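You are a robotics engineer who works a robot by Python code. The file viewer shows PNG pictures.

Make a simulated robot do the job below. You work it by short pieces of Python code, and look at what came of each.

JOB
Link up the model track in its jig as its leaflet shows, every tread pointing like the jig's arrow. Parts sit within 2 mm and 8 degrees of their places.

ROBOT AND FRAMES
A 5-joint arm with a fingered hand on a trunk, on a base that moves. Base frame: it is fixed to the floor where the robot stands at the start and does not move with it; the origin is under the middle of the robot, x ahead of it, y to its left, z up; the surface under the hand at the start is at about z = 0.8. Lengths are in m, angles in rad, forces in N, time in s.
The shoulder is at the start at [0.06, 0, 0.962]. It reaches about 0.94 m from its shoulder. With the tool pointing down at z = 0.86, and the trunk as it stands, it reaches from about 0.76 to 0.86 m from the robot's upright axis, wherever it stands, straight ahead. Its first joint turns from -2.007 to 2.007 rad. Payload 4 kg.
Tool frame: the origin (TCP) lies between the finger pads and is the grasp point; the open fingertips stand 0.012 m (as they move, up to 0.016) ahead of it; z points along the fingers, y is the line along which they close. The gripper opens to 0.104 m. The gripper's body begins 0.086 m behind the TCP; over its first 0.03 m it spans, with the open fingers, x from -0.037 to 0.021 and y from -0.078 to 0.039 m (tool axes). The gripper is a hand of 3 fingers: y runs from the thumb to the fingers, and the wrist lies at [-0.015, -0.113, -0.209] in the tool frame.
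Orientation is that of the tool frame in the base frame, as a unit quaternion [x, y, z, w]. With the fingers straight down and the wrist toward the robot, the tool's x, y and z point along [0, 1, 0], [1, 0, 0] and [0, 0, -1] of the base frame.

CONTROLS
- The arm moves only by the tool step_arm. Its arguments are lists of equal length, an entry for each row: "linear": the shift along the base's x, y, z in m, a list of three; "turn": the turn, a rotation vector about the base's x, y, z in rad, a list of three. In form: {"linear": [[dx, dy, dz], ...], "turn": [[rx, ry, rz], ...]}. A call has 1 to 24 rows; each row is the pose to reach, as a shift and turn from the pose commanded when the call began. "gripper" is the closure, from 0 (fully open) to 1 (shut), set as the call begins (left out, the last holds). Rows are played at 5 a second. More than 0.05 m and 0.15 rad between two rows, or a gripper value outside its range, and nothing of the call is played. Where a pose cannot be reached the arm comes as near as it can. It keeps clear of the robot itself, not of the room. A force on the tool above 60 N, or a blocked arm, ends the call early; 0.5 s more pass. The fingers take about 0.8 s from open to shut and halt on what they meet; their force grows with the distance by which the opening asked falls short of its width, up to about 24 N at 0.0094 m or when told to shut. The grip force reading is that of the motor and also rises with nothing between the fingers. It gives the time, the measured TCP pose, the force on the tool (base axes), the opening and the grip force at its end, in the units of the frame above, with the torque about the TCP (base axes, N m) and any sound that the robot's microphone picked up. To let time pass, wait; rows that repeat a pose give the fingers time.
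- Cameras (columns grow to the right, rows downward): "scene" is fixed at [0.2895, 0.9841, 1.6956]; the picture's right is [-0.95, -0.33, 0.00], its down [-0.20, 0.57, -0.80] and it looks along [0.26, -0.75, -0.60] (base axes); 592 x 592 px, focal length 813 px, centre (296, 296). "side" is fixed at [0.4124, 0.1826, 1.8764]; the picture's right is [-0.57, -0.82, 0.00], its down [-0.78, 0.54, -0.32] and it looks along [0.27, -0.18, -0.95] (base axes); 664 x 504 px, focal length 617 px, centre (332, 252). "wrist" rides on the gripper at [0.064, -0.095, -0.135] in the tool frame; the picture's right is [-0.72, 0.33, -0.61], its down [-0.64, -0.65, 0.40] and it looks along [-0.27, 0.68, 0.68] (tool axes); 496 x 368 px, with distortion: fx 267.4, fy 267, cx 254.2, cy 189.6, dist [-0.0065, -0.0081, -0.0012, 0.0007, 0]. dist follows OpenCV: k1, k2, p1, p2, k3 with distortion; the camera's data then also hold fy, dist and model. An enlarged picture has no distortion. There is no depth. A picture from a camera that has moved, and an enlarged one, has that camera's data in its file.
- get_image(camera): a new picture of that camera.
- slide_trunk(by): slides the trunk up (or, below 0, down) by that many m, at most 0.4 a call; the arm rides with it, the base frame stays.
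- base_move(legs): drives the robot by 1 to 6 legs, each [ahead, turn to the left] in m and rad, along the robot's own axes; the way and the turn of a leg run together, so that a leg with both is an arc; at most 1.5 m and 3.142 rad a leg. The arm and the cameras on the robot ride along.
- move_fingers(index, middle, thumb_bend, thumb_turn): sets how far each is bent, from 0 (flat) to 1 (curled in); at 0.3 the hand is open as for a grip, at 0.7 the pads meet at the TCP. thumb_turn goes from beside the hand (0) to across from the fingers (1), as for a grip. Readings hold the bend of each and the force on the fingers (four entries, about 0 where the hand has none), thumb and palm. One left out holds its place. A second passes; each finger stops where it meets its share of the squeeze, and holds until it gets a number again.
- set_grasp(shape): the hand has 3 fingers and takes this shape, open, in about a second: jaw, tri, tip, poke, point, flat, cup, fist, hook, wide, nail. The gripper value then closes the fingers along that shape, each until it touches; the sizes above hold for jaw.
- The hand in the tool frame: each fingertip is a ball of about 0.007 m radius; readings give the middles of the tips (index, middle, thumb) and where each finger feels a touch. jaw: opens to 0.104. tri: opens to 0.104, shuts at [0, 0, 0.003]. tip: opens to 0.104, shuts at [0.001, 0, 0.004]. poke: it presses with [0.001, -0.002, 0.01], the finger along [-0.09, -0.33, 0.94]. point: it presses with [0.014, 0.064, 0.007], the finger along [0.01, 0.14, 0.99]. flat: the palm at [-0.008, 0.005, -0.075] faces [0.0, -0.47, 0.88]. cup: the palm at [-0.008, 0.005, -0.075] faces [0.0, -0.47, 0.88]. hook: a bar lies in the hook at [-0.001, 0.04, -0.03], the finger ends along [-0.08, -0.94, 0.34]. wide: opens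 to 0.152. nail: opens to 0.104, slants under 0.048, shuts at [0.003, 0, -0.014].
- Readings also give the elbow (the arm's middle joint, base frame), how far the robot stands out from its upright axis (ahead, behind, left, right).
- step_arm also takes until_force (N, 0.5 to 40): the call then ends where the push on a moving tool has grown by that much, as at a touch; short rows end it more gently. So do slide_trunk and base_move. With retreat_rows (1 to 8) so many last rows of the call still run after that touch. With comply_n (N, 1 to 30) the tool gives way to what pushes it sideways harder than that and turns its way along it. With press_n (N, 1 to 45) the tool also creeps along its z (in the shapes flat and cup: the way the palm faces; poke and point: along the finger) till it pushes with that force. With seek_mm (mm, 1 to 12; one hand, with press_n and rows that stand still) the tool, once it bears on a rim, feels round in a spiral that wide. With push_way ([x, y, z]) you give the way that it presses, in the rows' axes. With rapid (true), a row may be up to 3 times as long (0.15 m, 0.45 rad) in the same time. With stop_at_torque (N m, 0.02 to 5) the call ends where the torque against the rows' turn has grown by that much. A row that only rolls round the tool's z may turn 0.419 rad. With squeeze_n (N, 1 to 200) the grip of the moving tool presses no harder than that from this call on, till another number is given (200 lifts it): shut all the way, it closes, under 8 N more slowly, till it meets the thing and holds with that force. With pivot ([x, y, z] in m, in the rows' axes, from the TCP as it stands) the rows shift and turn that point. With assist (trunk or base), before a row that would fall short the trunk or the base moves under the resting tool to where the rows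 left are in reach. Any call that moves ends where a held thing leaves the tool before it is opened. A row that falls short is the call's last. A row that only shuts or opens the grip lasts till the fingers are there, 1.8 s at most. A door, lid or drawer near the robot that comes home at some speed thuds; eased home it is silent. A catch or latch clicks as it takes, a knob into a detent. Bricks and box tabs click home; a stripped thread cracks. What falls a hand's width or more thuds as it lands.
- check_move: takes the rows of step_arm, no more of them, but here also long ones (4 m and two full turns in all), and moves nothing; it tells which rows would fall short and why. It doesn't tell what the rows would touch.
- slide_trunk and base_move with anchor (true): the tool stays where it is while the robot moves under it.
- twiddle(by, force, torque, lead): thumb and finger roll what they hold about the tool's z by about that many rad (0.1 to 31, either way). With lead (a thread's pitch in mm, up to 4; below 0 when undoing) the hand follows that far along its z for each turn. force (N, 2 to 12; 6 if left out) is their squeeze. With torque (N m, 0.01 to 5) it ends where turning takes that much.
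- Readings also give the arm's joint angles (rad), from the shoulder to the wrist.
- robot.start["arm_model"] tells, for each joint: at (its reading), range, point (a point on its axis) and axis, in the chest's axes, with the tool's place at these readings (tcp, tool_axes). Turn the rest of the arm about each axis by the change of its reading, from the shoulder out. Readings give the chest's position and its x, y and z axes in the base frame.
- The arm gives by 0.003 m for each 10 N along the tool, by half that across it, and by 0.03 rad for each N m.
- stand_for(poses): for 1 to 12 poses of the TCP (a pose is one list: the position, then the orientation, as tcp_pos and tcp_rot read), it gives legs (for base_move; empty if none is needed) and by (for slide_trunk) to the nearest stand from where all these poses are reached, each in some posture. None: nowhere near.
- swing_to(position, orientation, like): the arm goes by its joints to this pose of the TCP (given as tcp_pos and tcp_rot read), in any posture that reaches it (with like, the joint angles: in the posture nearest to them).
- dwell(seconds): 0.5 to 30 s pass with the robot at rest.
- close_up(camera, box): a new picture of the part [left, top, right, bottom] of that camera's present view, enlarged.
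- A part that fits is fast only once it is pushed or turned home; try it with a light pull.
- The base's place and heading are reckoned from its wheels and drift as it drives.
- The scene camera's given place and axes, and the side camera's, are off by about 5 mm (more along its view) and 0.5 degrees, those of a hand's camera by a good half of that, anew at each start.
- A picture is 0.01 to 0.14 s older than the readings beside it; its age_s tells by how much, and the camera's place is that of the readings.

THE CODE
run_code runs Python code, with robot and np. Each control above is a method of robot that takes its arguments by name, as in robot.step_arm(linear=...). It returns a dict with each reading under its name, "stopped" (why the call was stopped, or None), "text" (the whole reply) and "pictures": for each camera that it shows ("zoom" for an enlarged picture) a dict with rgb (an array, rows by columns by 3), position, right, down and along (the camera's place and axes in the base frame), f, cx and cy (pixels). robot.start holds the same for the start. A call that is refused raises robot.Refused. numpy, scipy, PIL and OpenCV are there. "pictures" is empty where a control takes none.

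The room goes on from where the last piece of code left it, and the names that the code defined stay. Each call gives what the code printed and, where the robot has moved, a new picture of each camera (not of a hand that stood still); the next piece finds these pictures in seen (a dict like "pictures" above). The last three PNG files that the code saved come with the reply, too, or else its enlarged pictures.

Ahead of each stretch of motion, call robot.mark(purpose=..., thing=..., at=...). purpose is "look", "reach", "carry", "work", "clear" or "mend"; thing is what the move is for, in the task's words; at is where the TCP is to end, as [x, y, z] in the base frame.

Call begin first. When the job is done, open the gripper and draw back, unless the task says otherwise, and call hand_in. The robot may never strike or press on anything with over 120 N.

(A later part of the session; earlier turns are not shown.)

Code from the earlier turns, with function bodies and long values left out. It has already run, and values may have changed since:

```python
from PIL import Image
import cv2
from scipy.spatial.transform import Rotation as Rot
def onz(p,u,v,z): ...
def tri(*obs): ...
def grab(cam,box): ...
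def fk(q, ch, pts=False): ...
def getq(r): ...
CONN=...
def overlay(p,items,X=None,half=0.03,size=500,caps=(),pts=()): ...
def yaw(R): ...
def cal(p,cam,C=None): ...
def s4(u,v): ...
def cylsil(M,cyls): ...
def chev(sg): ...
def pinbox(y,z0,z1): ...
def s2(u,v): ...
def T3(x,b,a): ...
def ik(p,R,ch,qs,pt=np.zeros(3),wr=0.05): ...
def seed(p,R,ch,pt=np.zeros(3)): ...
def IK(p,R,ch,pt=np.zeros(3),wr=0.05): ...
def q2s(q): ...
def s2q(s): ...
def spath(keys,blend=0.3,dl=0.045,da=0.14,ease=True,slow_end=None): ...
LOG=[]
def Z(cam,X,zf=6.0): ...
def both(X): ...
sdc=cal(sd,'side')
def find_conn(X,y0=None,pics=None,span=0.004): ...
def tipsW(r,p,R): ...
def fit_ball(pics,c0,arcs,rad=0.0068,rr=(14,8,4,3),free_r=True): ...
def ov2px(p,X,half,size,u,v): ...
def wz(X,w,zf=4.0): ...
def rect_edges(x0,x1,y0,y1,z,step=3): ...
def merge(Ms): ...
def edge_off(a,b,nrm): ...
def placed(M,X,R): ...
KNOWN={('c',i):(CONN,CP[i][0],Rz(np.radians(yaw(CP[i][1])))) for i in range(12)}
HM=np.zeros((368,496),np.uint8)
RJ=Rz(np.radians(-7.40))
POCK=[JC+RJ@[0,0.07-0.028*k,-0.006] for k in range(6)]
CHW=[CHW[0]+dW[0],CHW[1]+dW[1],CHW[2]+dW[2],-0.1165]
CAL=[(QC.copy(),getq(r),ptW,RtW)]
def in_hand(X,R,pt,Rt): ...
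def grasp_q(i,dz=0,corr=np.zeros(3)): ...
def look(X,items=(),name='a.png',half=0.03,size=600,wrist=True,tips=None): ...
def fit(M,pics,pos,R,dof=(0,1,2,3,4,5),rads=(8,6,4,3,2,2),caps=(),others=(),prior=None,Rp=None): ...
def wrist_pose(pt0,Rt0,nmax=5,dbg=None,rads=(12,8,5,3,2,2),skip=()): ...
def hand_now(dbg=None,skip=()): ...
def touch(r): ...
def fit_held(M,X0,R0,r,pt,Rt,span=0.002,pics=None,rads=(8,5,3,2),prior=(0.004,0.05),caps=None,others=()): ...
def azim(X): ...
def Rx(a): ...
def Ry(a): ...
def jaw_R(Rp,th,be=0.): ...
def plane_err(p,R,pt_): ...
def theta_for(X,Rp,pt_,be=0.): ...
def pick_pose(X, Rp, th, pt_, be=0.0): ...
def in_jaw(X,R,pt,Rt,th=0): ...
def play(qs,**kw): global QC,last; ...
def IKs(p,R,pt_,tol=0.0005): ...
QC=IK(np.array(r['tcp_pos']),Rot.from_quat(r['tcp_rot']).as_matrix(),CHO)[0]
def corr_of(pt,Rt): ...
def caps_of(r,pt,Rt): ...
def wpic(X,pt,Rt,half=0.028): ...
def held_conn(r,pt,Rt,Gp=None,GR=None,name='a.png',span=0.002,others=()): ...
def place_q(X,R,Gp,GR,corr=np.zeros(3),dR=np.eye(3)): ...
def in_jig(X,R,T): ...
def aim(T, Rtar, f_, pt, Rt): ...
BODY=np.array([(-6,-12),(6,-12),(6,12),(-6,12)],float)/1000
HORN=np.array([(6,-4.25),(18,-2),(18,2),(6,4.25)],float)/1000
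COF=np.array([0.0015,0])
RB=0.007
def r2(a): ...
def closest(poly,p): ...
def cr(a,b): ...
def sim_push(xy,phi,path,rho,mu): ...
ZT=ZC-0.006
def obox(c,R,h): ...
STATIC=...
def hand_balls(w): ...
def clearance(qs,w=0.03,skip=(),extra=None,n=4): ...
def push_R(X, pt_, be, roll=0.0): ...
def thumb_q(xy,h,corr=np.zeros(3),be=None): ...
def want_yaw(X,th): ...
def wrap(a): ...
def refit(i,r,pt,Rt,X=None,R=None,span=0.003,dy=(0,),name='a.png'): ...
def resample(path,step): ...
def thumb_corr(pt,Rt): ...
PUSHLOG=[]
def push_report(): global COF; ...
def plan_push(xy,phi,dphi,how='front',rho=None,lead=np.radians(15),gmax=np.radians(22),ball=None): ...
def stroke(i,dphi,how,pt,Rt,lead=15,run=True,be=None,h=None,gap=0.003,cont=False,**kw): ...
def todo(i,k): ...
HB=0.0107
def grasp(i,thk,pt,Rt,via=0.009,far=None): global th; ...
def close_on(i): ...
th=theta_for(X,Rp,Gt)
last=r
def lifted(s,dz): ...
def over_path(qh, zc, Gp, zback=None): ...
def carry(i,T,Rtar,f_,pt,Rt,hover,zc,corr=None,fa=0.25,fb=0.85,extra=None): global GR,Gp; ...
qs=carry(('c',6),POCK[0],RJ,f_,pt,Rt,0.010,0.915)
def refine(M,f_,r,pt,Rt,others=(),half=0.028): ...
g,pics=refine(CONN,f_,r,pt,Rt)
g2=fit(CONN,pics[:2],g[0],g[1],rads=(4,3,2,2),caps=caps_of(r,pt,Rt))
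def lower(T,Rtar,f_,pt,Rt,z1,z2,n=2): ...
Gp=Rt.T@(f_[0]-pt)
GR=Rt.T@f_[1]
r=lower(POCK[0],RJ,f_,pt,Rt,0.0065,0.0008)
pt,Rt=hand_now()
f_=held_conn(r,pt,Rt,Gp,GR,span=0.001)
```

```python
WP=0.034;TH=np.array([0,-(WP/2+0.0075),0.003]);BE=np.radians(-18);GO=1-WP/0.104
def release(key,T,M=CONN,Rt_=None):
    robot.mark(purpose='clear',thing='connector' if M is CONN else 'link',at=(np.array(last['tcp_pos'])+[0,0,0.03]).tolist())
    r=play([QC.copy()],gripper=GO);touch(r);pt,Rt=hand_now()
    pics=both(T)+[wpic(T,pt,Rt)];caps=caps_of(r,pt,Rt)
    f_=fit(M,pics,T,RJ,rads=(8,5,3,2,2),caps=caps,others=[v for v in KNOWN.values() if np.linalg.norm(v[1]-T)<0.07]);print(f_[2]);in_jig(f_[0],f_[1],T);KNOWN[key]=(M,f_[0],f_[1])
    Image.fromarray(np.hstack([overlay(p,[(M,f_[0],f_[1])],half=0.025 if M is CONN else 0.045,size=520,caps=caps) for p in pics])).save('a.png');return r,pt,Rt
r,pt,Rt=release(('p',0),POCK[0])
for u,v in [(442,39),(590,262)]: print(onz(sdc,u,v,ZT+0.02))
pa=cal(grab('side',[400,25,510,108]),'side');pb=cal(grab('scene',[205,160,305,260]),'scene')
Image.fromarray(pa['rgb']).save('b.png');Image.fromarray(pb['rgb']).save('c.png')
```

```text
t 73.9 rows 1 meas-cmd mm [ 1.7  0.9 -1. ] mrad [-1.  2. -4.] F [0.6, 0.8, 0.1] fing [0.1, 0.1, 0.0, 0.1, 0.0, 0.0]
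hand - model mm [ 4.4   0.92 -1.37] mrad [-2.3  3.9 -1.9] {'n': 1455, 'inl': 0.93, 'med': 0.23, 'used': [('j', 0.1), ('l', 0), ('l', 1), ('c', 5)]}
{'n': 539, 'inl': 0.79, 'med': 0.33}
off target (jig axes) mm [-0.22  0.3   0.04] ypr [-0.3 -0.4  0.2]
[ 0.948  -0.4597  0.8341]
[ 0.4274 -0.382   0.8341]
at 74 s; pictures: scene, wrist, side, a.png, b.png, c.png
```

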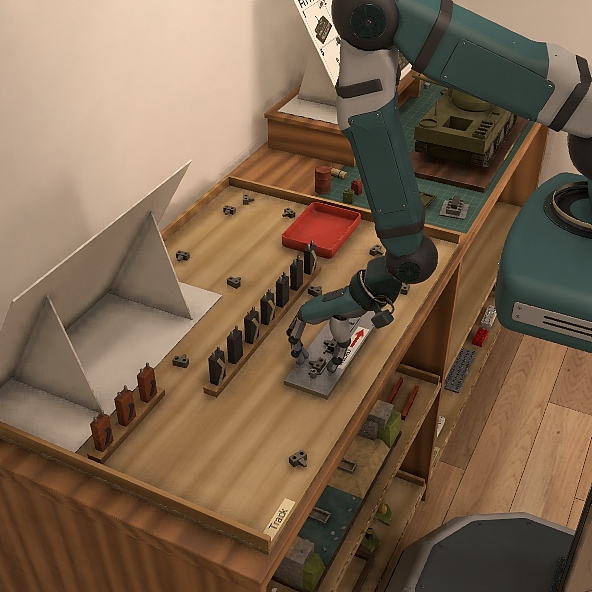

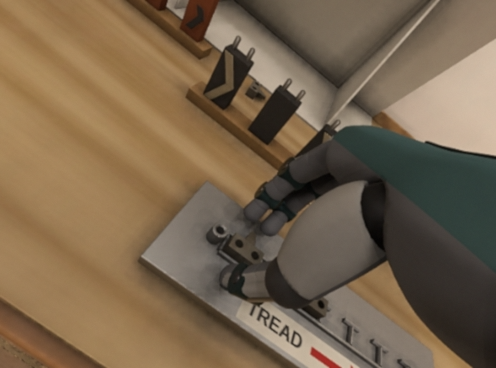

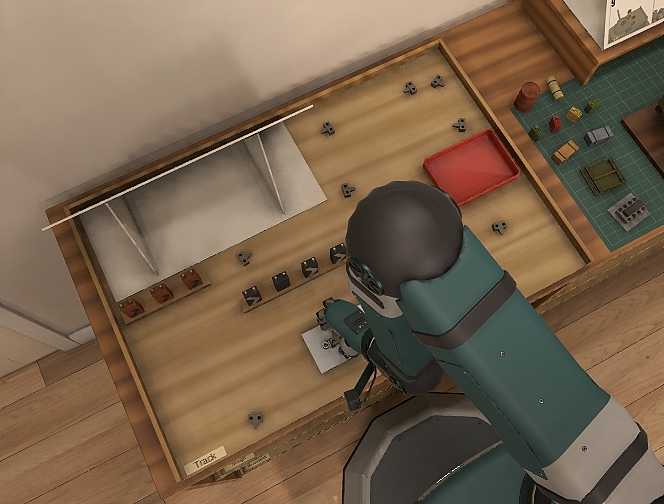

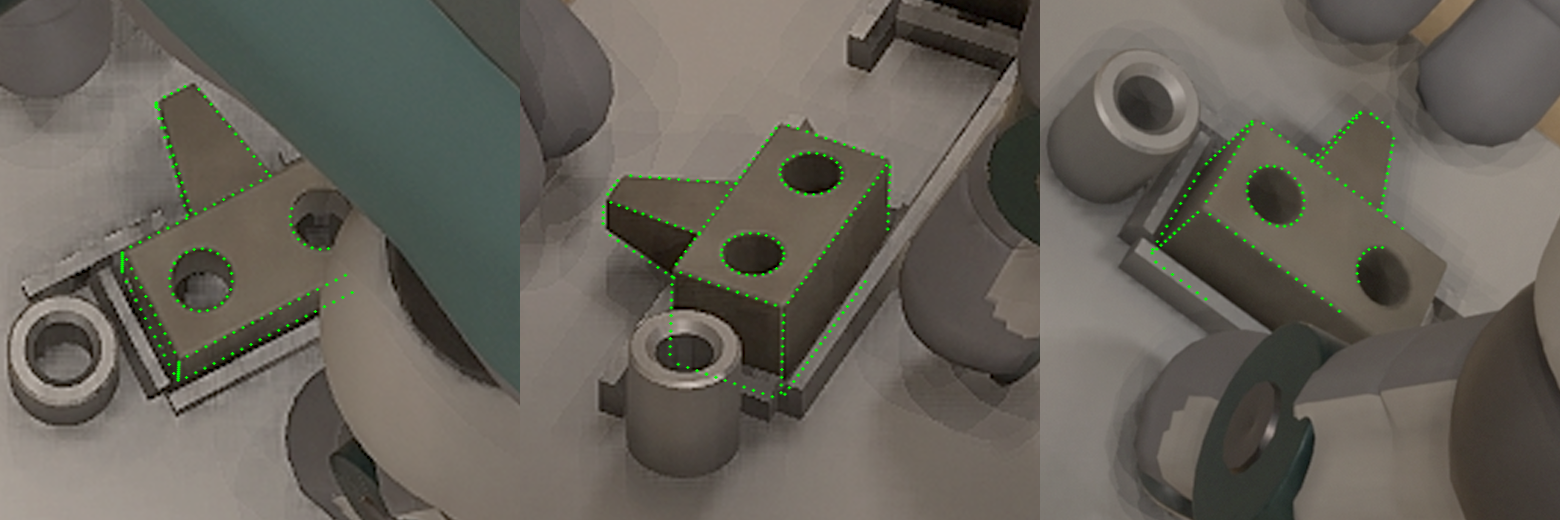

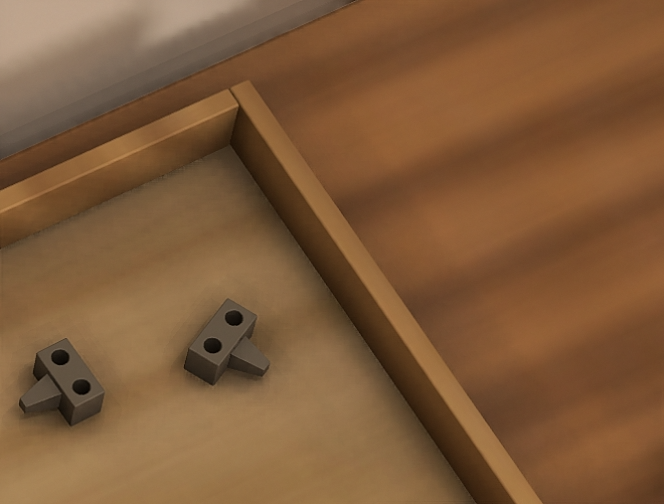

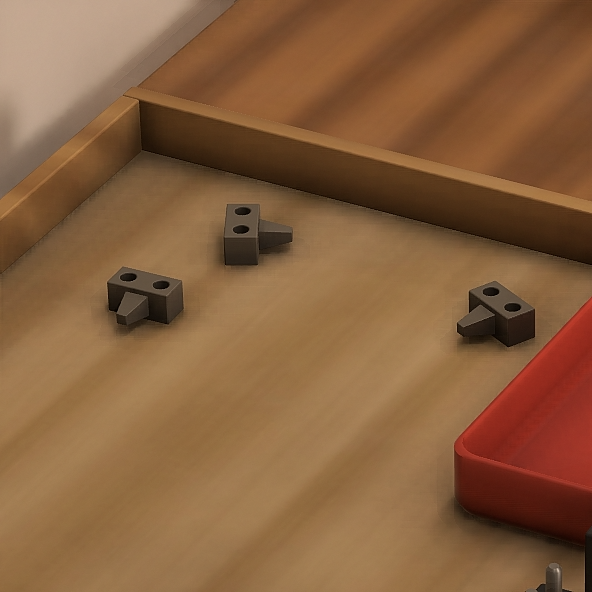

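```python
c0,e=tri((pa,231,143),(pb,143,150));c1,e1=tri((pa,239,106),(pb,140,99));print(c0,e,c1,e1)
hr=c1[2]-ZT
STATIC['rimR']=obox(np.r_[c0[:2],ZT]+RJ@[-0.26,-0.004,hr/2],RJ,[0.27,0.004,hr/2]);STATIC['rimB']=obox(np.r_[c0[:2],ZT]+RJ@[0.004,0.4,hr/2],RJ,[0.004,0.41,hr/2])
STATIC['wall']=obox(np.r_[c0[:2],1.2]+RJ@[0.045+0.05,0.4,0],RJ,[0.05,1,0.6])
def to_start(i,dphi,how,lead,zc=0.105,corr=np.zeros(3),be=None,fa=0.12,**kw):
    X,Rp=KNOWN[('c',i)][1:];path,st=plan_push(X,np.radians(yaw(Rp)),dphi,how,lead=np.radians(lead),**kw);d0=path[5]-path[0];start=path[0]-d0/np.linalg.norm(d0)*0.003
    qh=thumb_q(start,HB+0.015,corr,be);s0=q2s(QC);s3_=q2s(qh);z0=(fk(QC,CHW)[0]+fk(QC,CHW)[1]@TH)[2]-ZT
    a=lifted(s0,zc-z0);b=lifted(s3_,zc-HB-0.015)
    qs=spath([s0,lifted(s0,min(0.025,zc-z0)),a+(b-a)*fa,a+(b-a)*0.75,lifted(s3_,0.012),s3_],blend=0.45);clearance(qs,WP,n=6)
    print('stroke ends',st[-1][0].round(3),round(np.degrees(st[-1][1])));return qs,fk(thumb_q(start,HB,be=be),CHW)[0]
todo(7,1)
qs,at=to_start(7,np.radians(-55),'horn',10,corr=np.array([0.0015,-0.0012,0.0005]))
```

```text
[ 0.9443 -0.4516  0.814 ] [0.00018717495410920507, 0.00018717495410910508] [ 0.9431 -0.4491  0.8368] [6.022892694263887e-06, 6.022892694116187e-06]
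left to turn -113.5
clearance [('board', -7.4, 10), (('p', 0), 3.7, 1), (('c', 7), 5.9, 15), ('jig', 10.9, 1), ('table', 17.4, 15), (('l', 2), 20.2, 6)] of 15
stroke ends [ 0.934 -0.168] 33
at 74 s; pictures: none, as the robot has not moved
```

```python
def to_start(i,dphi,how,lead,zc=0.105,corr=np.zeros(3),be=None,fa=0.12,fb=0.55,daz=0.0,zb=None,**kw):
    X,Rp=KNOWN[('c',i)][1:];path,st=plan_push(X,np.radians(yaw(Rp)),dphi,how,lead=np.radians(lead),**kw);d0=path[5]-path[0];start=path[0]-d0/np.linalg.norm(d0)*0.003
    qh=thumb_q(start,HB+0.015,corr,be);s0=q2s(QC);s3_=q2s(qh);z0=(fk(QC,CHW)[0]+fk(QC,CHW)[1]@TH)[2]-ZT
    a=lifted(s0,zc-z0);b=lifted(s3_,zc-HB-0.015);m=a+(b-a)*fb;m[0]=m[0]*0.4+0.6*b[0]+daz if daz else m[0]
    qs=spath([s0,lifted(s0,min(0.025,zc-z0)),a+(b-a)*fa,m,lifted(s3_,0.012),s3_],blend=0.45);clearance(qs,WP,n=6)
    print('stroke ends',st[-1][0].round(3),round(np.degrees(st[-1][1])));return qs,fk(thumb_q(start,HB,be=be),CHW)[0]
for fb,daz in ((0.55,0),(0.55,0.03),(0.5,0.08)):
    qs,at=to_start(7,np.radians(-55),'horn',10,corr=np.array([0.0015,-0.0012,0.0005]),fb=fb,daz=daz)
Bp,Br=hand_balls(WP);p,R=fk(qs[-1],CHW);c,Rb,h=STATIC['board'];d=np.linalg.norm(np.maximum(np.abs((Bp@R.T+p-c)@Rb)-h,0),axis=1)-Br;print(d.round(3))
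```

```text
clearance [('board', -1.0, 10), (('p', 0), 4.2, 1), (('c', 7), 5.9, 14), ('jig', 11.6, 1), ('table', 17.4, 14), (('l', 2), 20.4, 6)] of 14
stroke ends [ 0.934 -0.168] 33
clearance [(('p', 0), 4.2, 1), (('c', 7), 5.9, 14), ('jig', 11.6, 1), ('table', 17.4, 14), (('l', 3), 20.2, 6), ('board', 22.3, 11)] of 14
stroke ends [ 0.934 -0.168] 33
clearance [(('p', 0), 3.8, 1), (('c', 7), 5.9, 15), ('jig', 11.0, 1), ('table', 17.4, 15), (('l', 3), 20.4, 6), (('l', 4), 23.9, 7)] of 15
stroke ends [ 0.934 -0.168] 33
[0.04  0.04  0.04  0.039 0.04  0.041 0.041 0.039 0.037 0.057 0.057 0.057 0.056 0.056 0.057 0.056 0.055 0.053 0.058 0.059 0.06  0.06  0.06  0.061
 0.057 0.053 0.05  0.026 0.034 0.044 0.056 0.07 ]
at 74 s; pictures: none, as the robot has not moved
```

```python
def set_mask(kind):
    HM[:]=0
    pts={'open':[(236,205),(262,170),(335,120),(496,140),(496,368),(460,368),(385,270),(300,315),(255,315),(212,295),(218,262),(262,250)],'shut':[(226,222),(262,172),(335,120),(496,140),(496,368),(460,368),(385,270),(300,315),(255,310),(214,285),(216,250)]}[kind]
    cv2.fillPoly(HM,[np.array(pts)],1)
robot.mark(purpose='reach',thing='connector',at=at.tolist())
r=play(qs);set_mask('open')
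pt,Rt=hand_now();refit(7,r,pt,Rt,span=0.002,name='b.png')
stroke(7,np.radians(-55),'horn',pt,Rt,lead=10,run=False)
```

```text
t 77.3 rows 15 meas-cmd mm [-0.7 -0.1 -3. ] mrad [-5. -3.  1.] F [-0.3, 0.0, 0.6] fing [0.1, 0.1, 0.0, 0.0, 0.0, 0.1]
no landmarks
conn 7 [ 0.9176 -0.162   0.8201] yaw 87.8 {'n': 104, 'inl': 0.94, 'med': 0.28} off guess [-0.  -0.2  0. ] -0.1
clearance [('rimB', -5.3, 9), ('table', 2.9, 6), ('board', 26.1, 4), ('wall', 31.1, 9)] of 9
planned end [ 0.9339 -0.1685] 32.7
at 77 s; pictures: scene, wrist, side, b.png
```

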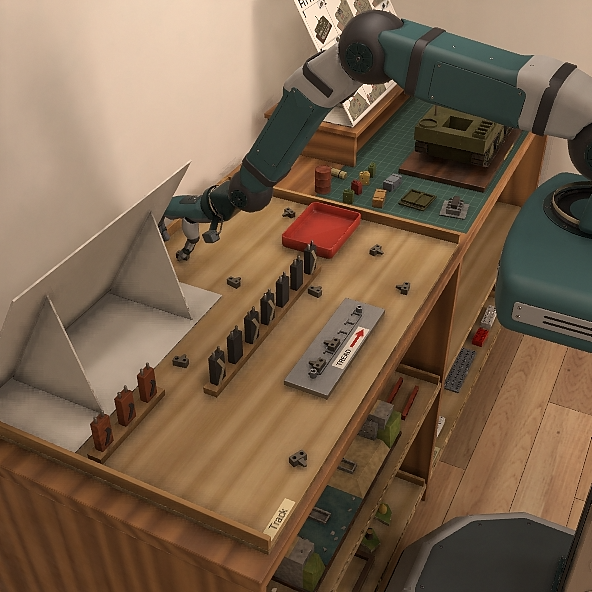

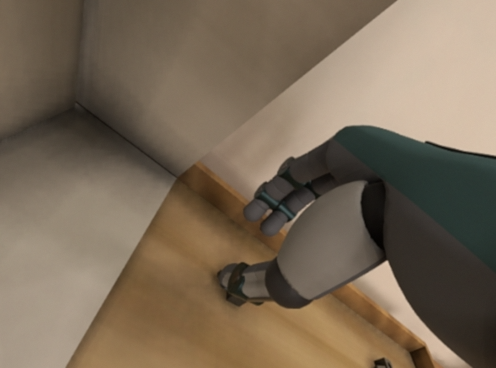

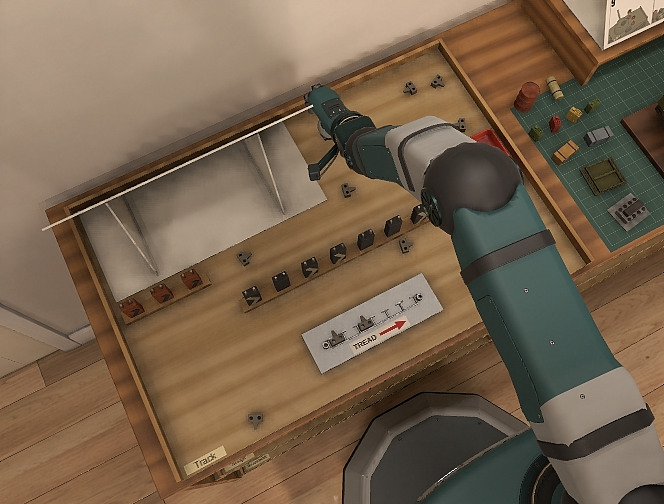

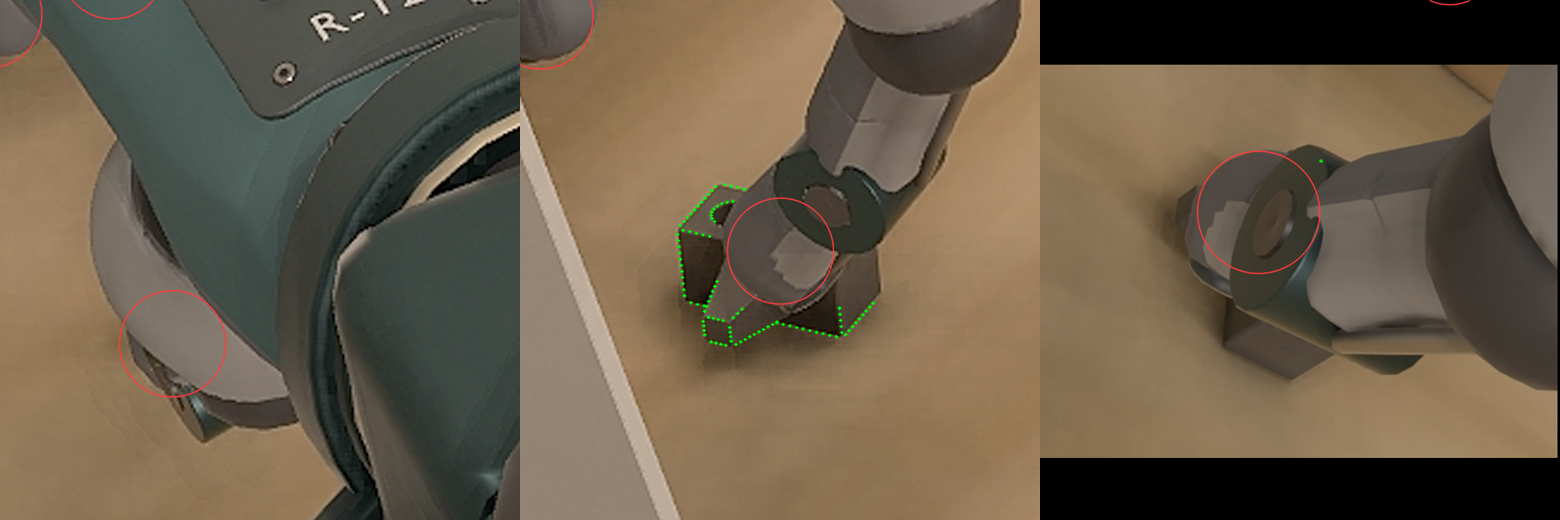

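```python
import time
names=[n for n,v in globals().items() if callable(v) and hasattr(v,'__code__')]
ims={c:robot.get_image(camera=c)['pictures'][c] for c in ('scene','side','wrist')}
Image.fromarray(ims['scene']['rgb']).resize((1184,1184),Image.LANCZOS).save('a.png')
Image.fromarray(ims['side']['rgb']).resize((1328,1008),Image.LANCZOS).save('b.png')
Image.fromarray(ims['wrist']['rgb']).resize((992,736),Image.LANCZOS).save('c.png')
```

```text
at 77 s; pictures: a.png, b.png, c.png
```

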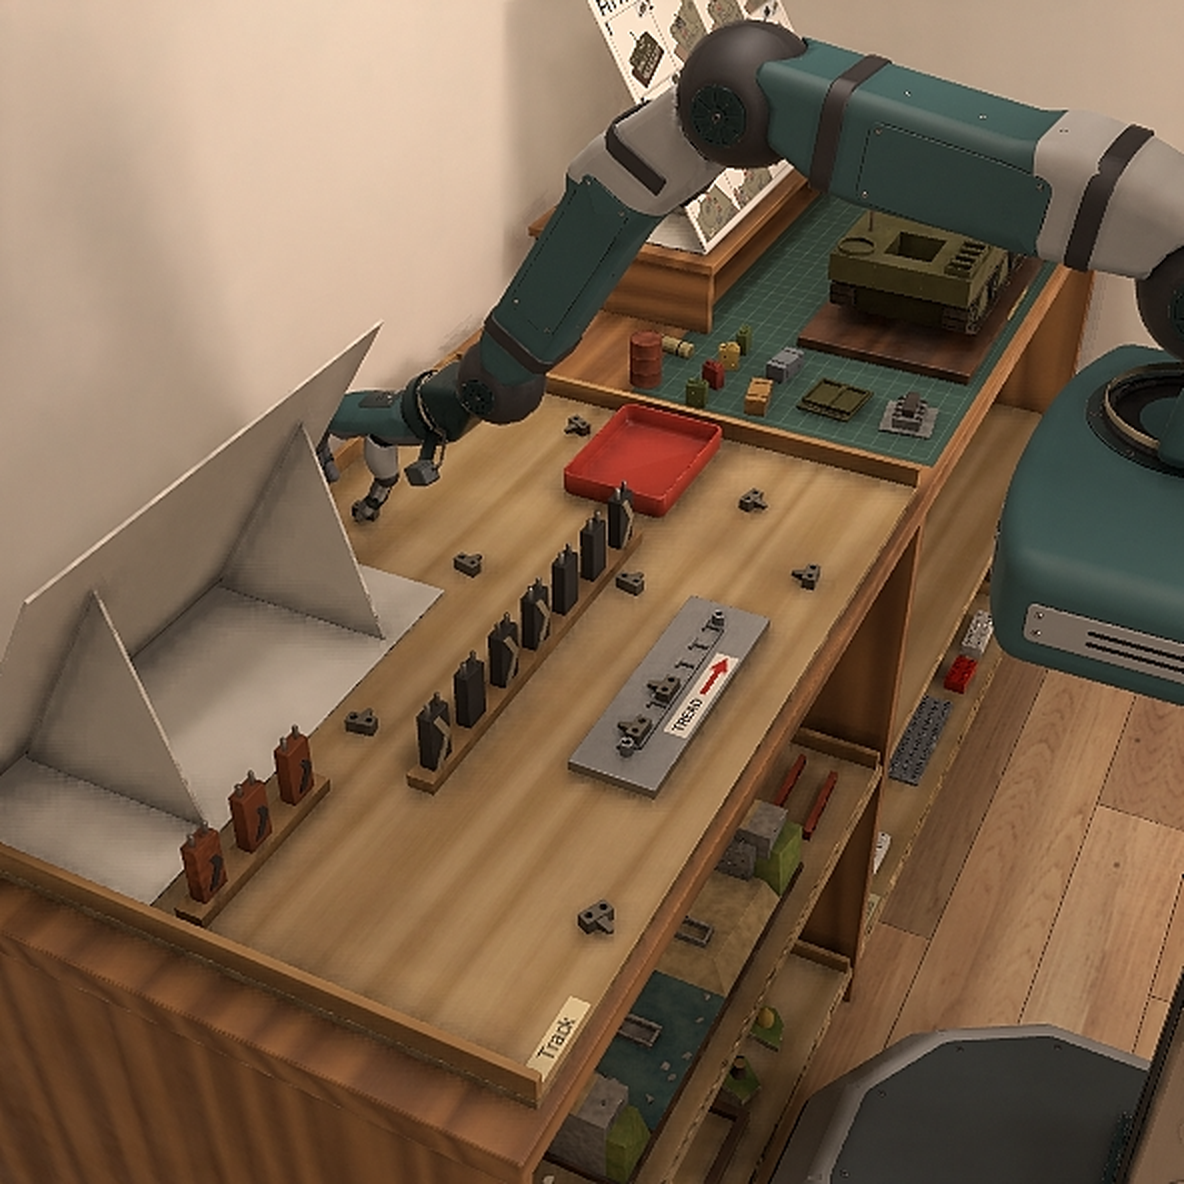

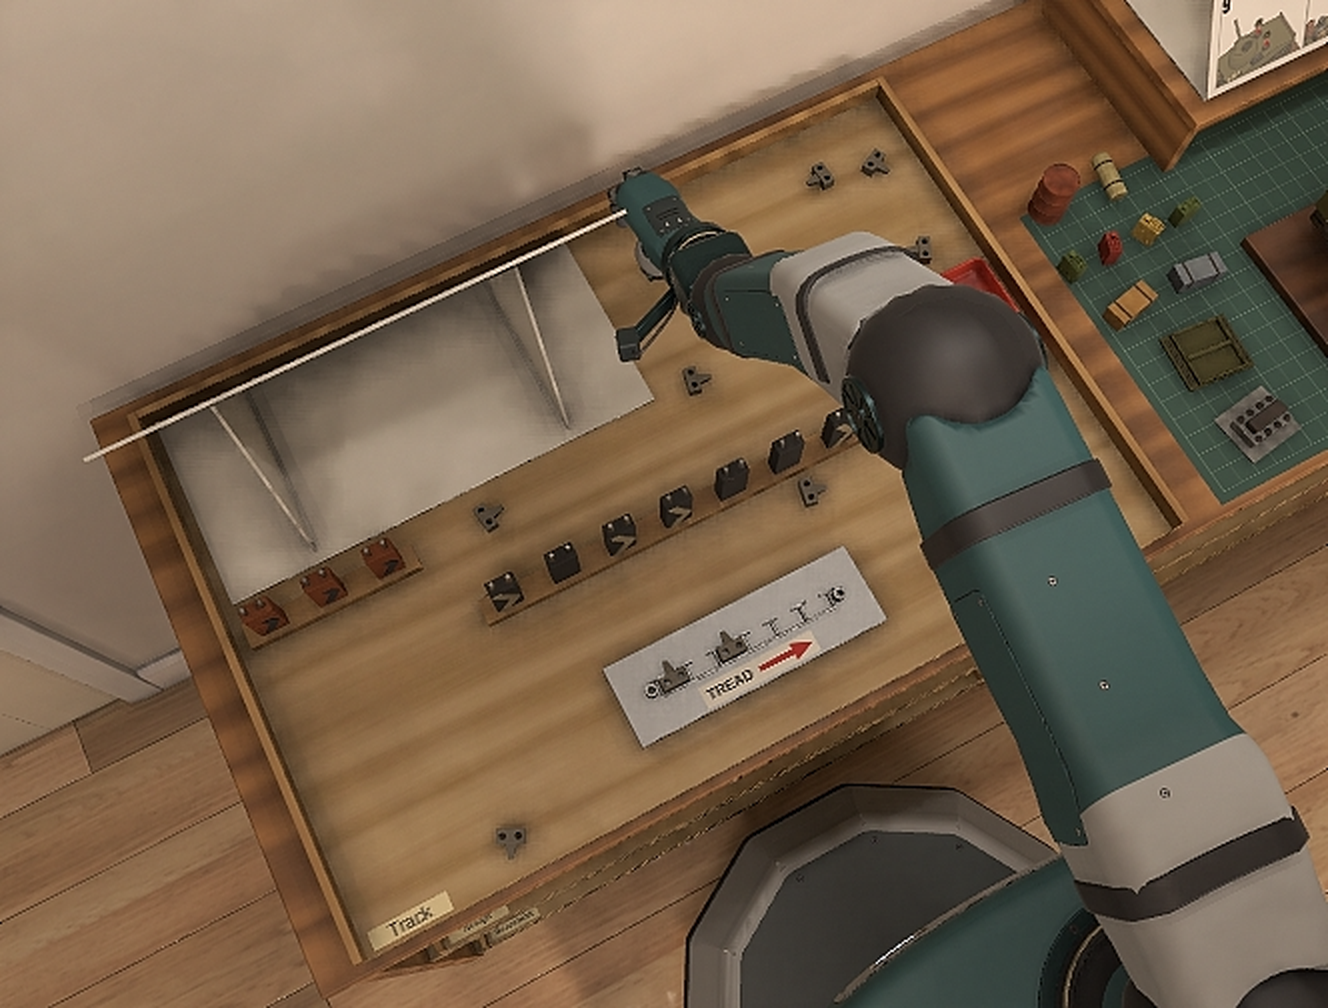

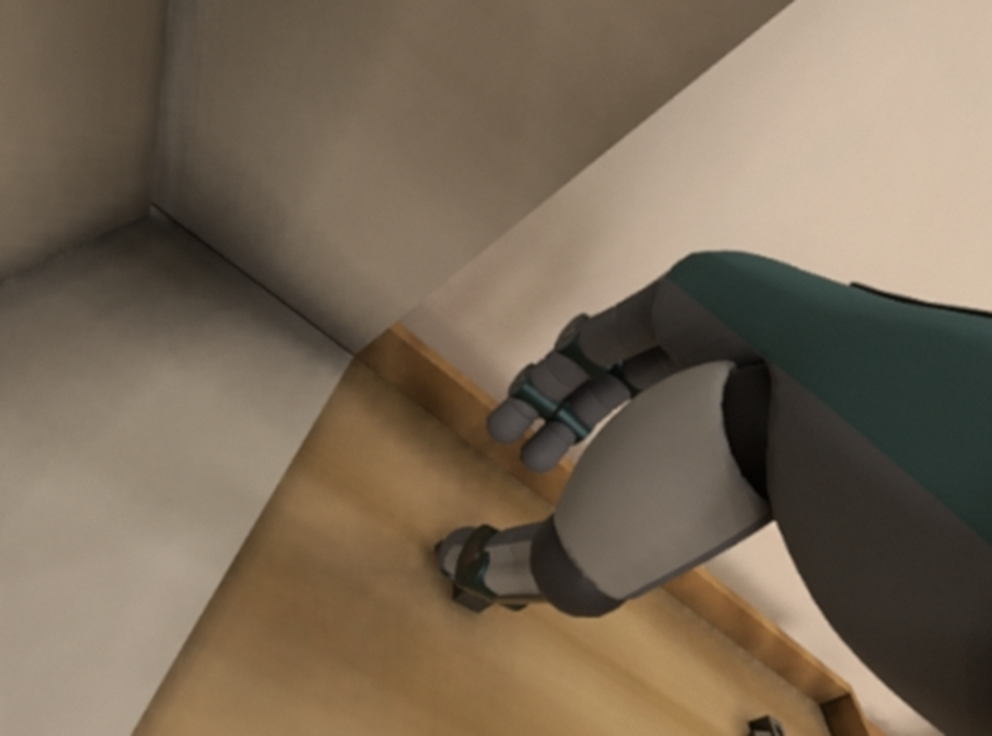

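```python
np.set_printoptions(linewidth=200,suppress=True)
for qc,qm,pt_,Rt_ in CAL:
    p1,R1=fk(qc,CHW);p2,R2=fk(qm,CHW)
    # find log entry
    L_=[l for l in LOG if np.allclose(l[0],qc)]
    tp=np.array(L_[-1][2]['tcp_pos']) if L_ else np.full(3,np.nan)
    print(p1.round(3),'q',qc.round(2),'h-cmd',((pt_-p1)*1000).round(1),'h-meas',((pt_-p2)*1000).round(1),'h-tcp',((pt_-tp)*1000).round(1))
print(last['text'])
p1,R1=fk(QC,CHW);p2,_=fk(getq(last),CHW);print(p1,p2,last['tcp_pos'])
print(BODY,HORN,COF,RB)
```

```text
[ 0.582 -0.179  1.051] q [0.39 0.36 2.15 0.63 1.31] h-cmd [   0.    0. -180.] h-meas [   0.5    0.2 -180.9] h-tcp [  -0.7    0.2 -147.7]
[ 0.531 -0.189  1.017] q [0.47 0.41 2.2  0.52 0.56] h-cmd [  -0.    -0.6 -180.6] h-meas [  -0.1    0.8 -180.7] h-tcp [-0.8  0.   3.9]
[ 0.532 -0.189  1.004] q [0.47 0.45 2.2  0.49 0.56] h-cmd [   0.1   -0.5 -179.8] h-meas [   0.2    0.8 -180.8] h-tcp [-0.3 -0.1  4.6]
[ 0.532 -0.188  1.002] q [0.46 0.46 2.2  0.48 0.56] h-cmd [   0.4   -0.5 -180.3] h-meas [   0.4    0.5 -181. ] h-tcp [-0.2 -0.9  4.6]
[ 0.519 -0.168  1.025] q [0.42 0.37 2.25 0.52 0.34] h-cmd [  -0.4    0.5 -179.6] h-meas [   0.2    1.1 -180.5] h-tcp [0.2 0.3 3.9]
[ 0.519 -0.167  1.002] q [0.42 0.43 2.25 0.46 0.34] h-cmd [   0.8   -0.5 -178.8] h-meas [   0.1    0.6 -180.1] h-tcp [-0.5 -1.6  5.5]
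[ 0.519 -0.167  1.002] q [0.42 0.43 2.25 0.46 0.34] h-cmd [   0.5    0.6 -180.6] h-meas [  -0.2    1.7 -181.8] h-tcp [-0.7 -0.5  3.8]
[ 0.514 -0.163  1.003] q [0.41 0.42 2.28 0.45 0.34] h-cmd [   0.7    0.3 -180.3] h-meas [   0.3    1.1 -180.8] h-tcp [-1.2 -0.4  3.3]
[ 0.514 -0.163  1.003] q [0.41 0.42 2.28 0.45 0.34] h-cmd [   0.6    0.3 -180.1] h-meas [   0.3    1.1 -180.6] h-tcp [-1.3 -0.4  3.5]
[ 0.512 -0.162  1.037] q [0.42 0.32 2.28 0.54 0.35] h-cmd [   0.9    0.2 -181.4] h-meas [   0.5    1.2 -180.5] h-tcp [nan nan nan]
[ 0.528 -0.167  0.857] q [ 0.39  0.95  2.49 -0.95  0.18] h-cmd [ 2.4  0.2 -1.1] h-meas [ 1.6  0.1 -0.5] h-tcp [1.6 0.  5.5]
[ 0.526 -0.167  0.828] q [ 0.39  1.06  2.44 -1.01  0.18] h-cmd [1.5 0.6 0.1] h-meas [ 1.3  0.3 -0.5] h-tcp [-0.8  0.7  3.9]
[ 0.526 -0.167  0.828] q [ 0.39  1.06  2.44 -1.01  0.18] h-cmd [1.6 0.6 0.6] h-meas [ 1.   0.5 -0.4] h-tcp [-0.6  0.7  4.4]
[ 0.526 -0.167  0.828] q [ 0.39  1.06  2.44 -1.01  0.18] h-cmd [ 1.4  0.6 -0. ] h-meas [ 1.2  0.3 -0.6] h-tcp [-0.8  0.7  3.8]
[0.568 0.009 0.851] q [-0.13  1.    2.48 -1.04  0.23] h-cmd [ 2.9  0.5 -0.6] h-meas [ 2.9  0.5 -0.4] h-tcp [1.3 1.1 4.1]
[0.566 0.009 0.843] q [-0.13  1.03  2.47 -1.07  0.21] h-cmd [ 3.4  0.9 -0.3] h-meas [ 2.5  0.2 -0.8] h-tcp [2.5 0.1 4.8]
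[0.566 0.008 0.841] q [-0.13  1.04  2.46 -1.09  0.18] h-cmd [ 3.9  1.  -1.1] h-meas [ 2.5  0.9 -0.9] h-tcp [ 1.4 -0.5  3.8]
[0.566 0.008 0.841] q [-0.13  1.04  2.46 -1.09  0.18] h-cmd [ 3.9  0.9 -1.1] h-meas [ 2.9  0.8 -0.5] h-tcp [ 1.4 -0.6  3.9]
[ 0.872 -0.178  0.85 ] q [ 0.14  1.22  1.51 -0.5  -0.  ] h-cmd [ 1.2 -1.1  1. ] h-meas [ 0.7 -1.8  0.5] h-tcp [-0.3 -1.9  5. ]
[ 0.875 -0.19   0.834] q [ 0.16  1.27  1.45 -0.5  -0.  ] h-cmd [ 1.8 -1.3  0.4] h-meas [ 1.3 -2.2  0.9] h-tcp [-0.8 -1.4  5.2]
[ 0.878 -0.196  0.835] q [ 0.17  1.27  1.43 -0.49 -0.  ] h-cmd [ 1.7 -1.4 -0.1] h-meas [ 0.8 -1.   0.2] h-tcp [-0.8 -2.   5. ]
[ 0.875 -0.189  0.828] q [ 0.18  1.27  1.31 -0.12  0.37] h-cmd [ 2.3 -2.6  0.7] h-meas [ 0.1 -1.9  0.6] h-tcp [-1.3 -1.3  4.3]
[ 0.877 -0.188  0.828] q [ 0.17  1.28  1.28 -0.08  0.28] h-cmd [ 0.9 -2.6 -0.2] h-meas [ 0.1 -1.7 -0.1] h-tcp [-2.5 -2.6  4.2]
[ 0.877 -0.188  0.828] q [ 0.17  1.28  1.28 -0.08  0.28] h-cmd [ 1.7 -2.3  0.9] h-meas [-0.  -1.1  0.2] h-tcp [-1.7 -2.3  5.3]
[0.573 0.063 0.851] q [-0.27  0.99  2.45 -1.    0.28] h-cmd [ 4.1  0.6 -1.8] h-meas [ 3.5  0.5 -0.7] h-tcp [2.6 0.2 4.4]
[0.572 0.063 0.841] q [-0.28  1.03  2.43 -1.04  0.26] h-cmd [ 4.8  0.8 -0.6] h-meas [ 3.5  0.5 -1. ] h-tcp [ 1.8 -0.8  4.6]
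[0.572 0.063 0.841] q [-0.28  1.03  2.43 -1.04  0.26] h-cmd [ 4.4  0.9 -1.4] h-meas [ 3.6  0.6 -0.4] h-tcp [ 1.4 -0.7  3.8]
clock: 77.3
tcp_pos: [0.9279, -0.1437, 0.8426]
tcp_rot: [0.763, 0.627, 0.099, 0.124]
ft_force: [-0.3, 0.0, 0.6]
moment: [-0.01, 0.02, 0.01]
grip_width: 0.0335
grasp_force: 0.1
shape: jaw
bend: [0.57, 0.57, 0.57, 1.0]
finger forces: [0.1, 0.1, 0.0, 0.0, 0.0, 0.1]
fingertips: [[0.0063, 0.0242, 0.0042], [-0.0115, 0.0243, 0.0039], [0.0006, -0.0251, 0.003]]
joint angles: [0.08, 1.309, 0.0, 1.293, 0.0, -0.424, -0.002]
elbow: [0.5477, -0.0843, 1.2934]
joints allow a turn about the tool's z of: [0.0, 0.0]
trunk travel left (down, up): [-0.754, 0.236]
robot x, y, heading: [0.1562, -0.0093, -0.113]
stands out: [0.832, 0.286, 0.326, 0.326]
chest position: [0.1565, -0.0092, 1.2409]
chest axes: [[0.9931, -0.117, -0.0001], [0.117, 0.9931, -0.0001], [0.0001, 0.0001, 1.0]]
[ 0.9273 -0.1443  0.8498] [ 0.9284 -0.1446  0.849 ] [0.9279, -0.1437, 0.8426]
[[-0.006 -0.012]
 [ 0.006 -0.012]
 [ 0.006  0.012]
 [-0.006  0.012]] [[ 0.006  -0.0043]
 [ 0.018  -0.002 ]
 [ 0.018   0.002 ]
 [ 0.006   0.0043]] [0.0015 0.    ] 0.007
at 77 s; pictures: none, as the robot has not moved
```

```python
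def closest_v(poly,P):
    A=poly;Bv=np.roll(poly,-1,0)-poly
    t=np.clip(((P[:,None,:]-A)*Bv).sum(2)/(Bv*Bv).sum(1),0,1);C=A+t[:,:,None]*Bv;D=np.linalg.norm(C-P[:,None,:],axis=2);j=D.argmin(1);ii=np.arange(len(P))
    return D[ii,j],C[ii,j]
OUTL=np.array([[-0.006,-0.012],[0.006,-0.012],[0.006,-0.0043],[0.018,-0.002],[0.018,0.002],[0.006,0.0043],[0.006,0.012],[-0.006,0.012]])
def rotv(a,V): c,s=np.cos(a),np.sin(a);return np.c_[c*V[:,0]-s*V[:,1],s*V[:,0]+c*V[:,1]]
def simv(xy,phi,paths,rho,mu,cof,rb,trace=False):
    # paths: (steps,N,2)
    xy=xy.copy();phi=phi.copy();tr=[];CO=np.c_[cof,np.zeros(len(cof))];am=np.arctan(mu)
    for k in range(1,len(paths)):
        p=paths[k];pl=rotv(-phi,p-xy);d,c=closest_v(OUTL,pl);n=(c-pl)/np.maximum(d,1e-6)[:,None];cc=c-CO;J=np.c_[-cc[:,1],cc[:,0]];r2_=rho**2
        vp=rotv(-phi,p-paths[k-1]);f=vp-J*((J*vp).sum(1)/(r2_+(J*J).sum(1)))[:,None]
        g=np.clip(np.arctan2(n[:,0]*f[:,1]-n[:,1]*f[:,0],(n*f).sum(1)),-am,am);f=rotv(g,n)
        den=(n*f).sum(1)+(n*J).sum(1)*(J*f).sum(1)/r2_;bad=den<0.05
        f=np.where(bad[:,None],n,f);den=np.where(bad,1+(n*J).sum(1)**2/r2_,den)
        f=f*(np.maximum(rb-d,0)/den)[:,None];cw_=xy+rotv(phi,CO+f);phi=phi+(J*f).sum(1)/r2_;xy=cw_-rotv(phi,CO)
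        if trace: tr.append(np.c_[xy,phi])
    return (xy,phi,np.array(tr)) if trace else (xy,phi)
def resN(path,n):
    L=np.r_[0,np.cumsum(np.linalg.norm(np.diff(path,axis=0),axis=1))];t=np.linspace(0,L[-1],n);return np.c_[np.interp(t,L,path[:,0]),np.interp(t,L,path[:,1])]
print(len(PUSHLOG))
rr,mm,cc_=np.meshgrid([0.008,0.010,0.012,0.014,0.017,0.02],[0.3,0.6,1.0],[0.0,0.0015],indexing='ij');rr,mm,cc_=rr.ravel(),mm.ravel(),cc_.ravel();N=len(rr);E=[]
for x0,p0,pa,x1,p1 in PUSHLOG:
    P_=resN(pa,200);xy,ph=simv(np.tile(x0,(N,1)),np.full(N,p0),np.repeat(P_[:,None,:],N,1),rr,mm,cc_,0.007)
    print('turn',np.degrees(wrap(p1-p0)).round(1),'shift',((x1-x0)*1000).round(1),'len',np.linalg.norm(np.diff(P_,axis=0),axis=1).sum().round(4));E.append(np.c_[np.degrees(wrap(ph-p1)),(xy-x1)*1000])
for j in range(N): print(rr[j],mm[j],cc_[j],[e[j].round(1).tolist() for e in E])
```

```text
2
turn 17.7 shift [ 3.4 -6.4] len 0.0142
turn 8.4 shift [ 2.7 -2.8] len 0.0063
0.008 0.3 0.0 [[18.4, -1.6, 3.4], [11.1, -1.4, 1.3]]
0.008 0.3 0.0015 [[19.3, -2.1, 2.6], [11.4, -1.6, 0.9]]
0.008 0.6 0.0 [[20.6, -2.2, 2.8], [12.1, -1.7, 1.0]]
0.008 0.6 0.0015 [[21.4, -2.6, 2.2], [11.8, -1.7, 0.8]]
0.008 1.0 0.0 [[22.7, -2.6, 2.3], [12.4, -1.8, 0.9]]
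0.008 1.0 0.0015 [[21.5, -2.6, 2.1], [11.8, -1.7, 0.8]]
0.01 0.3 0.0 [[13.2, -1.2, 2.4], [8.1, -1.1, 0.9]]
0.01 0.3 0.0015 [[13.8, -1.7, 1.7], [8.4, -1.3, 0.5]]
0.01 0.6 0.0 [[15.3, -2.0, 1.5], [9.1, -1.5, 0.5]]
0.01 0.6 0.0015 [[15.3, -2.2, 1.3], [8.8, -1.5, 0.4]]
0.01 1.0 0.0 [[15.9, -2.2, 1.3], [9.2, -1.5, 0.4]]
0.01 1.0 0.0015 [[15.3, -2.2, 1.3], [8.8, -1.5, 0.4]]
0.012 0.3 0.0 [[8.7, -0.9, 1.4], [5.6, -0.8, 0.4]]
0.012 0.3 0.0015 [[9.2, -1.4, 0.9], [5.9, -1.0, 0.1]]
0.012 0.6 0.0 [[10.4, -1.8, 0.5], [6.4, -1.2, -0.0]]
0.012 0.6 0.0015 [[10.2, -1.8, 0.4], [6.3, -1.2, -0.1]]
0.012 1.0 0.0 [[10.4, -1.8, 0.5], [6.4, -1.2, -0.0]]
0.012 1.0 0.0015 [[10.2, -1.8, 0.4], [6.3, -1.2, -0.1]]
0.014 0.3 0.0 [[5.0, -0.7, 0.6], [3.5, -0.6, 0.0]]
0.014 0.3 0.0015 [[5.3, -1.1, 0.2], [3.7, -0.8, -0.2]]
0.014 0.6 0.0 [[5.9, -1.6, -0.3], [4.1, -1.0, -0.4]]
0.014 0.6 0.0015 [[6.0, -1.6, -0.3], [4.1, -1.0, -0.4]]
0.014 1.0 0.0 [[5.9, -1.6, -0.3], [4.1, -1.0, -0.4]]
0.014 1.0 0.0015 [[6.0, -1.6, -0.3], [4.1, -1.0, -0.4]]
0.017 0.3 0.0 [[0.4, -0.6, -0.5], [1.0, -0.4, -0.4]]
0.017 0.3 0.0015 [[0.7, -0.9, -0.8], [1.2, -0.5, -0.6]]
0.017 0.6 0.0 [[0.9, -1.3, -1.2], [1.5, -0.8, -0.9]]
0.017 0.6 0.0015 [[1.0, -1.3, -1.1], [1.6, -0.8, -0.9]]
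0.017 1.0 0.0 [[0.9, -1.3, -1.2], [1.5, -0.8, -0.9]]
0.017 1.0 0.0015 [[1.0, -1.3, -1.1], [1.6, -0.8, -0.9]]
0.02 0.3 0.0 [[-3.1, -0.5, -1.3], [-0.8, -0.2, -0.8]]
0.02 0.3 0.0015 [[-2.9, -0.7, -1.5], [-0.7, -0.3, -0.9]]
0.02 0.6 0.0 [[-2.9, -1.1, -1.9], [-0.5, -0.6, -1.3]]
0.02 0.6 0.0015 [[-2.7, -1.2, -1.8], [-0.4, -0.6, -1.2]]
0.02 1.0 0.0 [[-2.9, -1.1, -1.9], [-0.5, -0.6, -1.3]]
0.02 1.0 0.0015 [[-2.7, -1.2, -1.8], [-0.4, -0.6, -1.2]]
at 77 s; pictures: none, as the robot has not moved
```

```python
TIP={'t':np.array([0.0006,-0.0249,0.003]),'i':np.array([0.0063,0.0242,0.0042]),'m':np.array([-0.0115,0.0243,0.0039])}
PRI=dict(rho=(0.012,0.019),mu=(0.5,1.2))
def arc(p0,h0,t1,t2,L,n=140):
    # arrays over candidates; heading turns by t1 over the first half and t2 over the second
    s=np.linspace(0,1,n)[:,None];hd=h0+t1*np.minimum(2*s,1)+t2*np.maximum(2*s-1,0)
    st=np.stack([np.cos(hd),np.sin(hd)],2)*(L/n)[None,:,None]
    return p0[None]+np.concatenate([np.zeros_like(st[:1]),np.cumsum(st,0)])
def samples(K,sd,seed=1):
    g=np.random.default_rng(seed);u=lambda a,b:a+(b-a)*(g.permutation(K)+0.5)/K
    o=g.normal(size=(K//2,3));o=np.vstack([o,-o]);o/=o.std(0)
    return u(*PRI['rho']),u(*PRI['mu']),u(0,0.002),o[:,:2]*sd,o[:,2]*0.03
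def opt_stroke(dphi,p0,h0,free=True,sd=0.0009,goal=None,wg=0.0,wl=0.15,K=20,NC=70,iters=14,L0=None,seed=0):
    # everything in the part's start frame; p0 = ball centre, h0 = first heading
    g=np.random.default_rng(seed);rho,mu,cof,off,dph=samples(K,sd)
    m=np.array([0,h0,dphi*0.45,dphi*0.45,L0 or 0.003+abs(dphi)*0.024]);s=np.array([0.002 if free else 1e-6,0.35,0.35,0.35,m[4]*0.25])
    tng=np.array([-np.sin(h0),np.cos(h0)])
    def run(C):
        P_=arc(np.array(p0)+C[:,:1]*tng,C[:,1],C[:,2],C[:,3],np.abs(C[:,4]));n=len(C)
        xy,ph=simv(np.tile(off,(n,1)),np.tile(dph,n),np.repeat(P_,K,1),np.tile(rho,n),np.tile(mu,n),np.tile(cof,n),0.007)
        return P_,xy.reshape(n,K,2),ph.reshape(n,K)
    for it in range(iters):
        C=m+s*g.normal(size=(NC,5));C[0]=m;C[:,2:4]=np.clip(C[:,2:4],-1.6,1.6);P_,xy,ph=run(C)
        J=np.sqrt((np.degrees(ph-dphi)**2).mean(1))+wl*np.abs(C[:,4])*1000+0.5*xy.std(1).sum(1)*1000
        if goal is not None: J=J+wg*np.linalg.norm(xy.mean(1)-goal,axis=1)*1000
        if free: J=J+3000*np.maximum(0.0095-closest_v(OUTL,P_[0])[0],0)
        e=C[np.argsort(J)[:10]];s=0.3*s+0.7*np.sqrt(((e-m)**2).mean(0));m=e.mean(0)
    P_,xy,ph=run(m[None]);print('stroke len %.1f mm, turn %.1f +- %.1f (min %.0f max %.0f)'%(m[4]*1000,np.degrees(ph.mean()),np.degrees(ph.std()),np.degrees(ph.min()),np.degrees(ph.max())),'shift',(xy[0].mean(0)*1000).round(1),'+-',(xy[0].std(0)*1000).round(1),'start',(P_[0,0]*1000).round(1),'heading',np.degrees(m[1:4]).round(0))
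    return P_[:,0],xy[0].mean(0),ph.mean()
def start_of(how,s):
    if how=='end': return np.array([-0.004,s*0.022]),-s*np.radians(100)
    if how=='front': return np.array([-0.016,-s*0.0105]),-s*np.radians(5)
    if how=='horn': return np.array([0.016,-s*0.0125]),s*np.radians(95)
    if how=='back': return np.array([0.016,s*0.012]),np.radians(180)
t0=time.time()
for how in ('end','front','horn'):
    for d in (-55,-110):
        print(how,d,end=' ');opt_stroke(np.radians(d),*start_of(how,-1))
print(time.time()-t0)
```

```text
end -55 stroke len 41.6 mm, turn -53.5 +- 5.5 (min -64 max -44) shift [-0.5 24.9] +- [2.2 4.1] start [ -5.  -22.2] heading [107.   5.  -8.]
end -110 stroke len 89.3 mm, turn -99.4 +- 7.4 (min -113 max -89) shift [23.3 49.2] +- [ 5.5 13. ] start [ -6.7 -22.5] heading [105. -27. -24.]
front -55 stroke len 35.7 mm, turn -53.8 +- 5.6 (min -64 max -43) shift [18.8  0.4] +- [2.6 1.2] start [-16.2  12.7] heading [12. -7. -0.]
front -110 stroke len 75.3 mm, turn -106.1 +- 8.1 (min -119 max -89) shift [ 36.1 -22.7] +- [7.5 4.6] start [-16.4  14.7] heading [  4. -30. -21.]
horn -55 stroke len 34.9 mm, turn -53.5 +- 5.5 (min -63 max -45) shift [ -1.8 -14.5] +- [0.9 2.8] start [19.6 12.2] heading [-91.  -6.  -5.]
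horn -110 stroke len 79.5 mm, turn -108.6 +- 3.9 (min -115 max -100) shift [-25.4 -21.1] +- [6.7 5.4] start [22.9 11.9] heading [-103.  -36.   -7.]
20.80004620552063
at 77 s; pictures: none, as the robot has not moved
```

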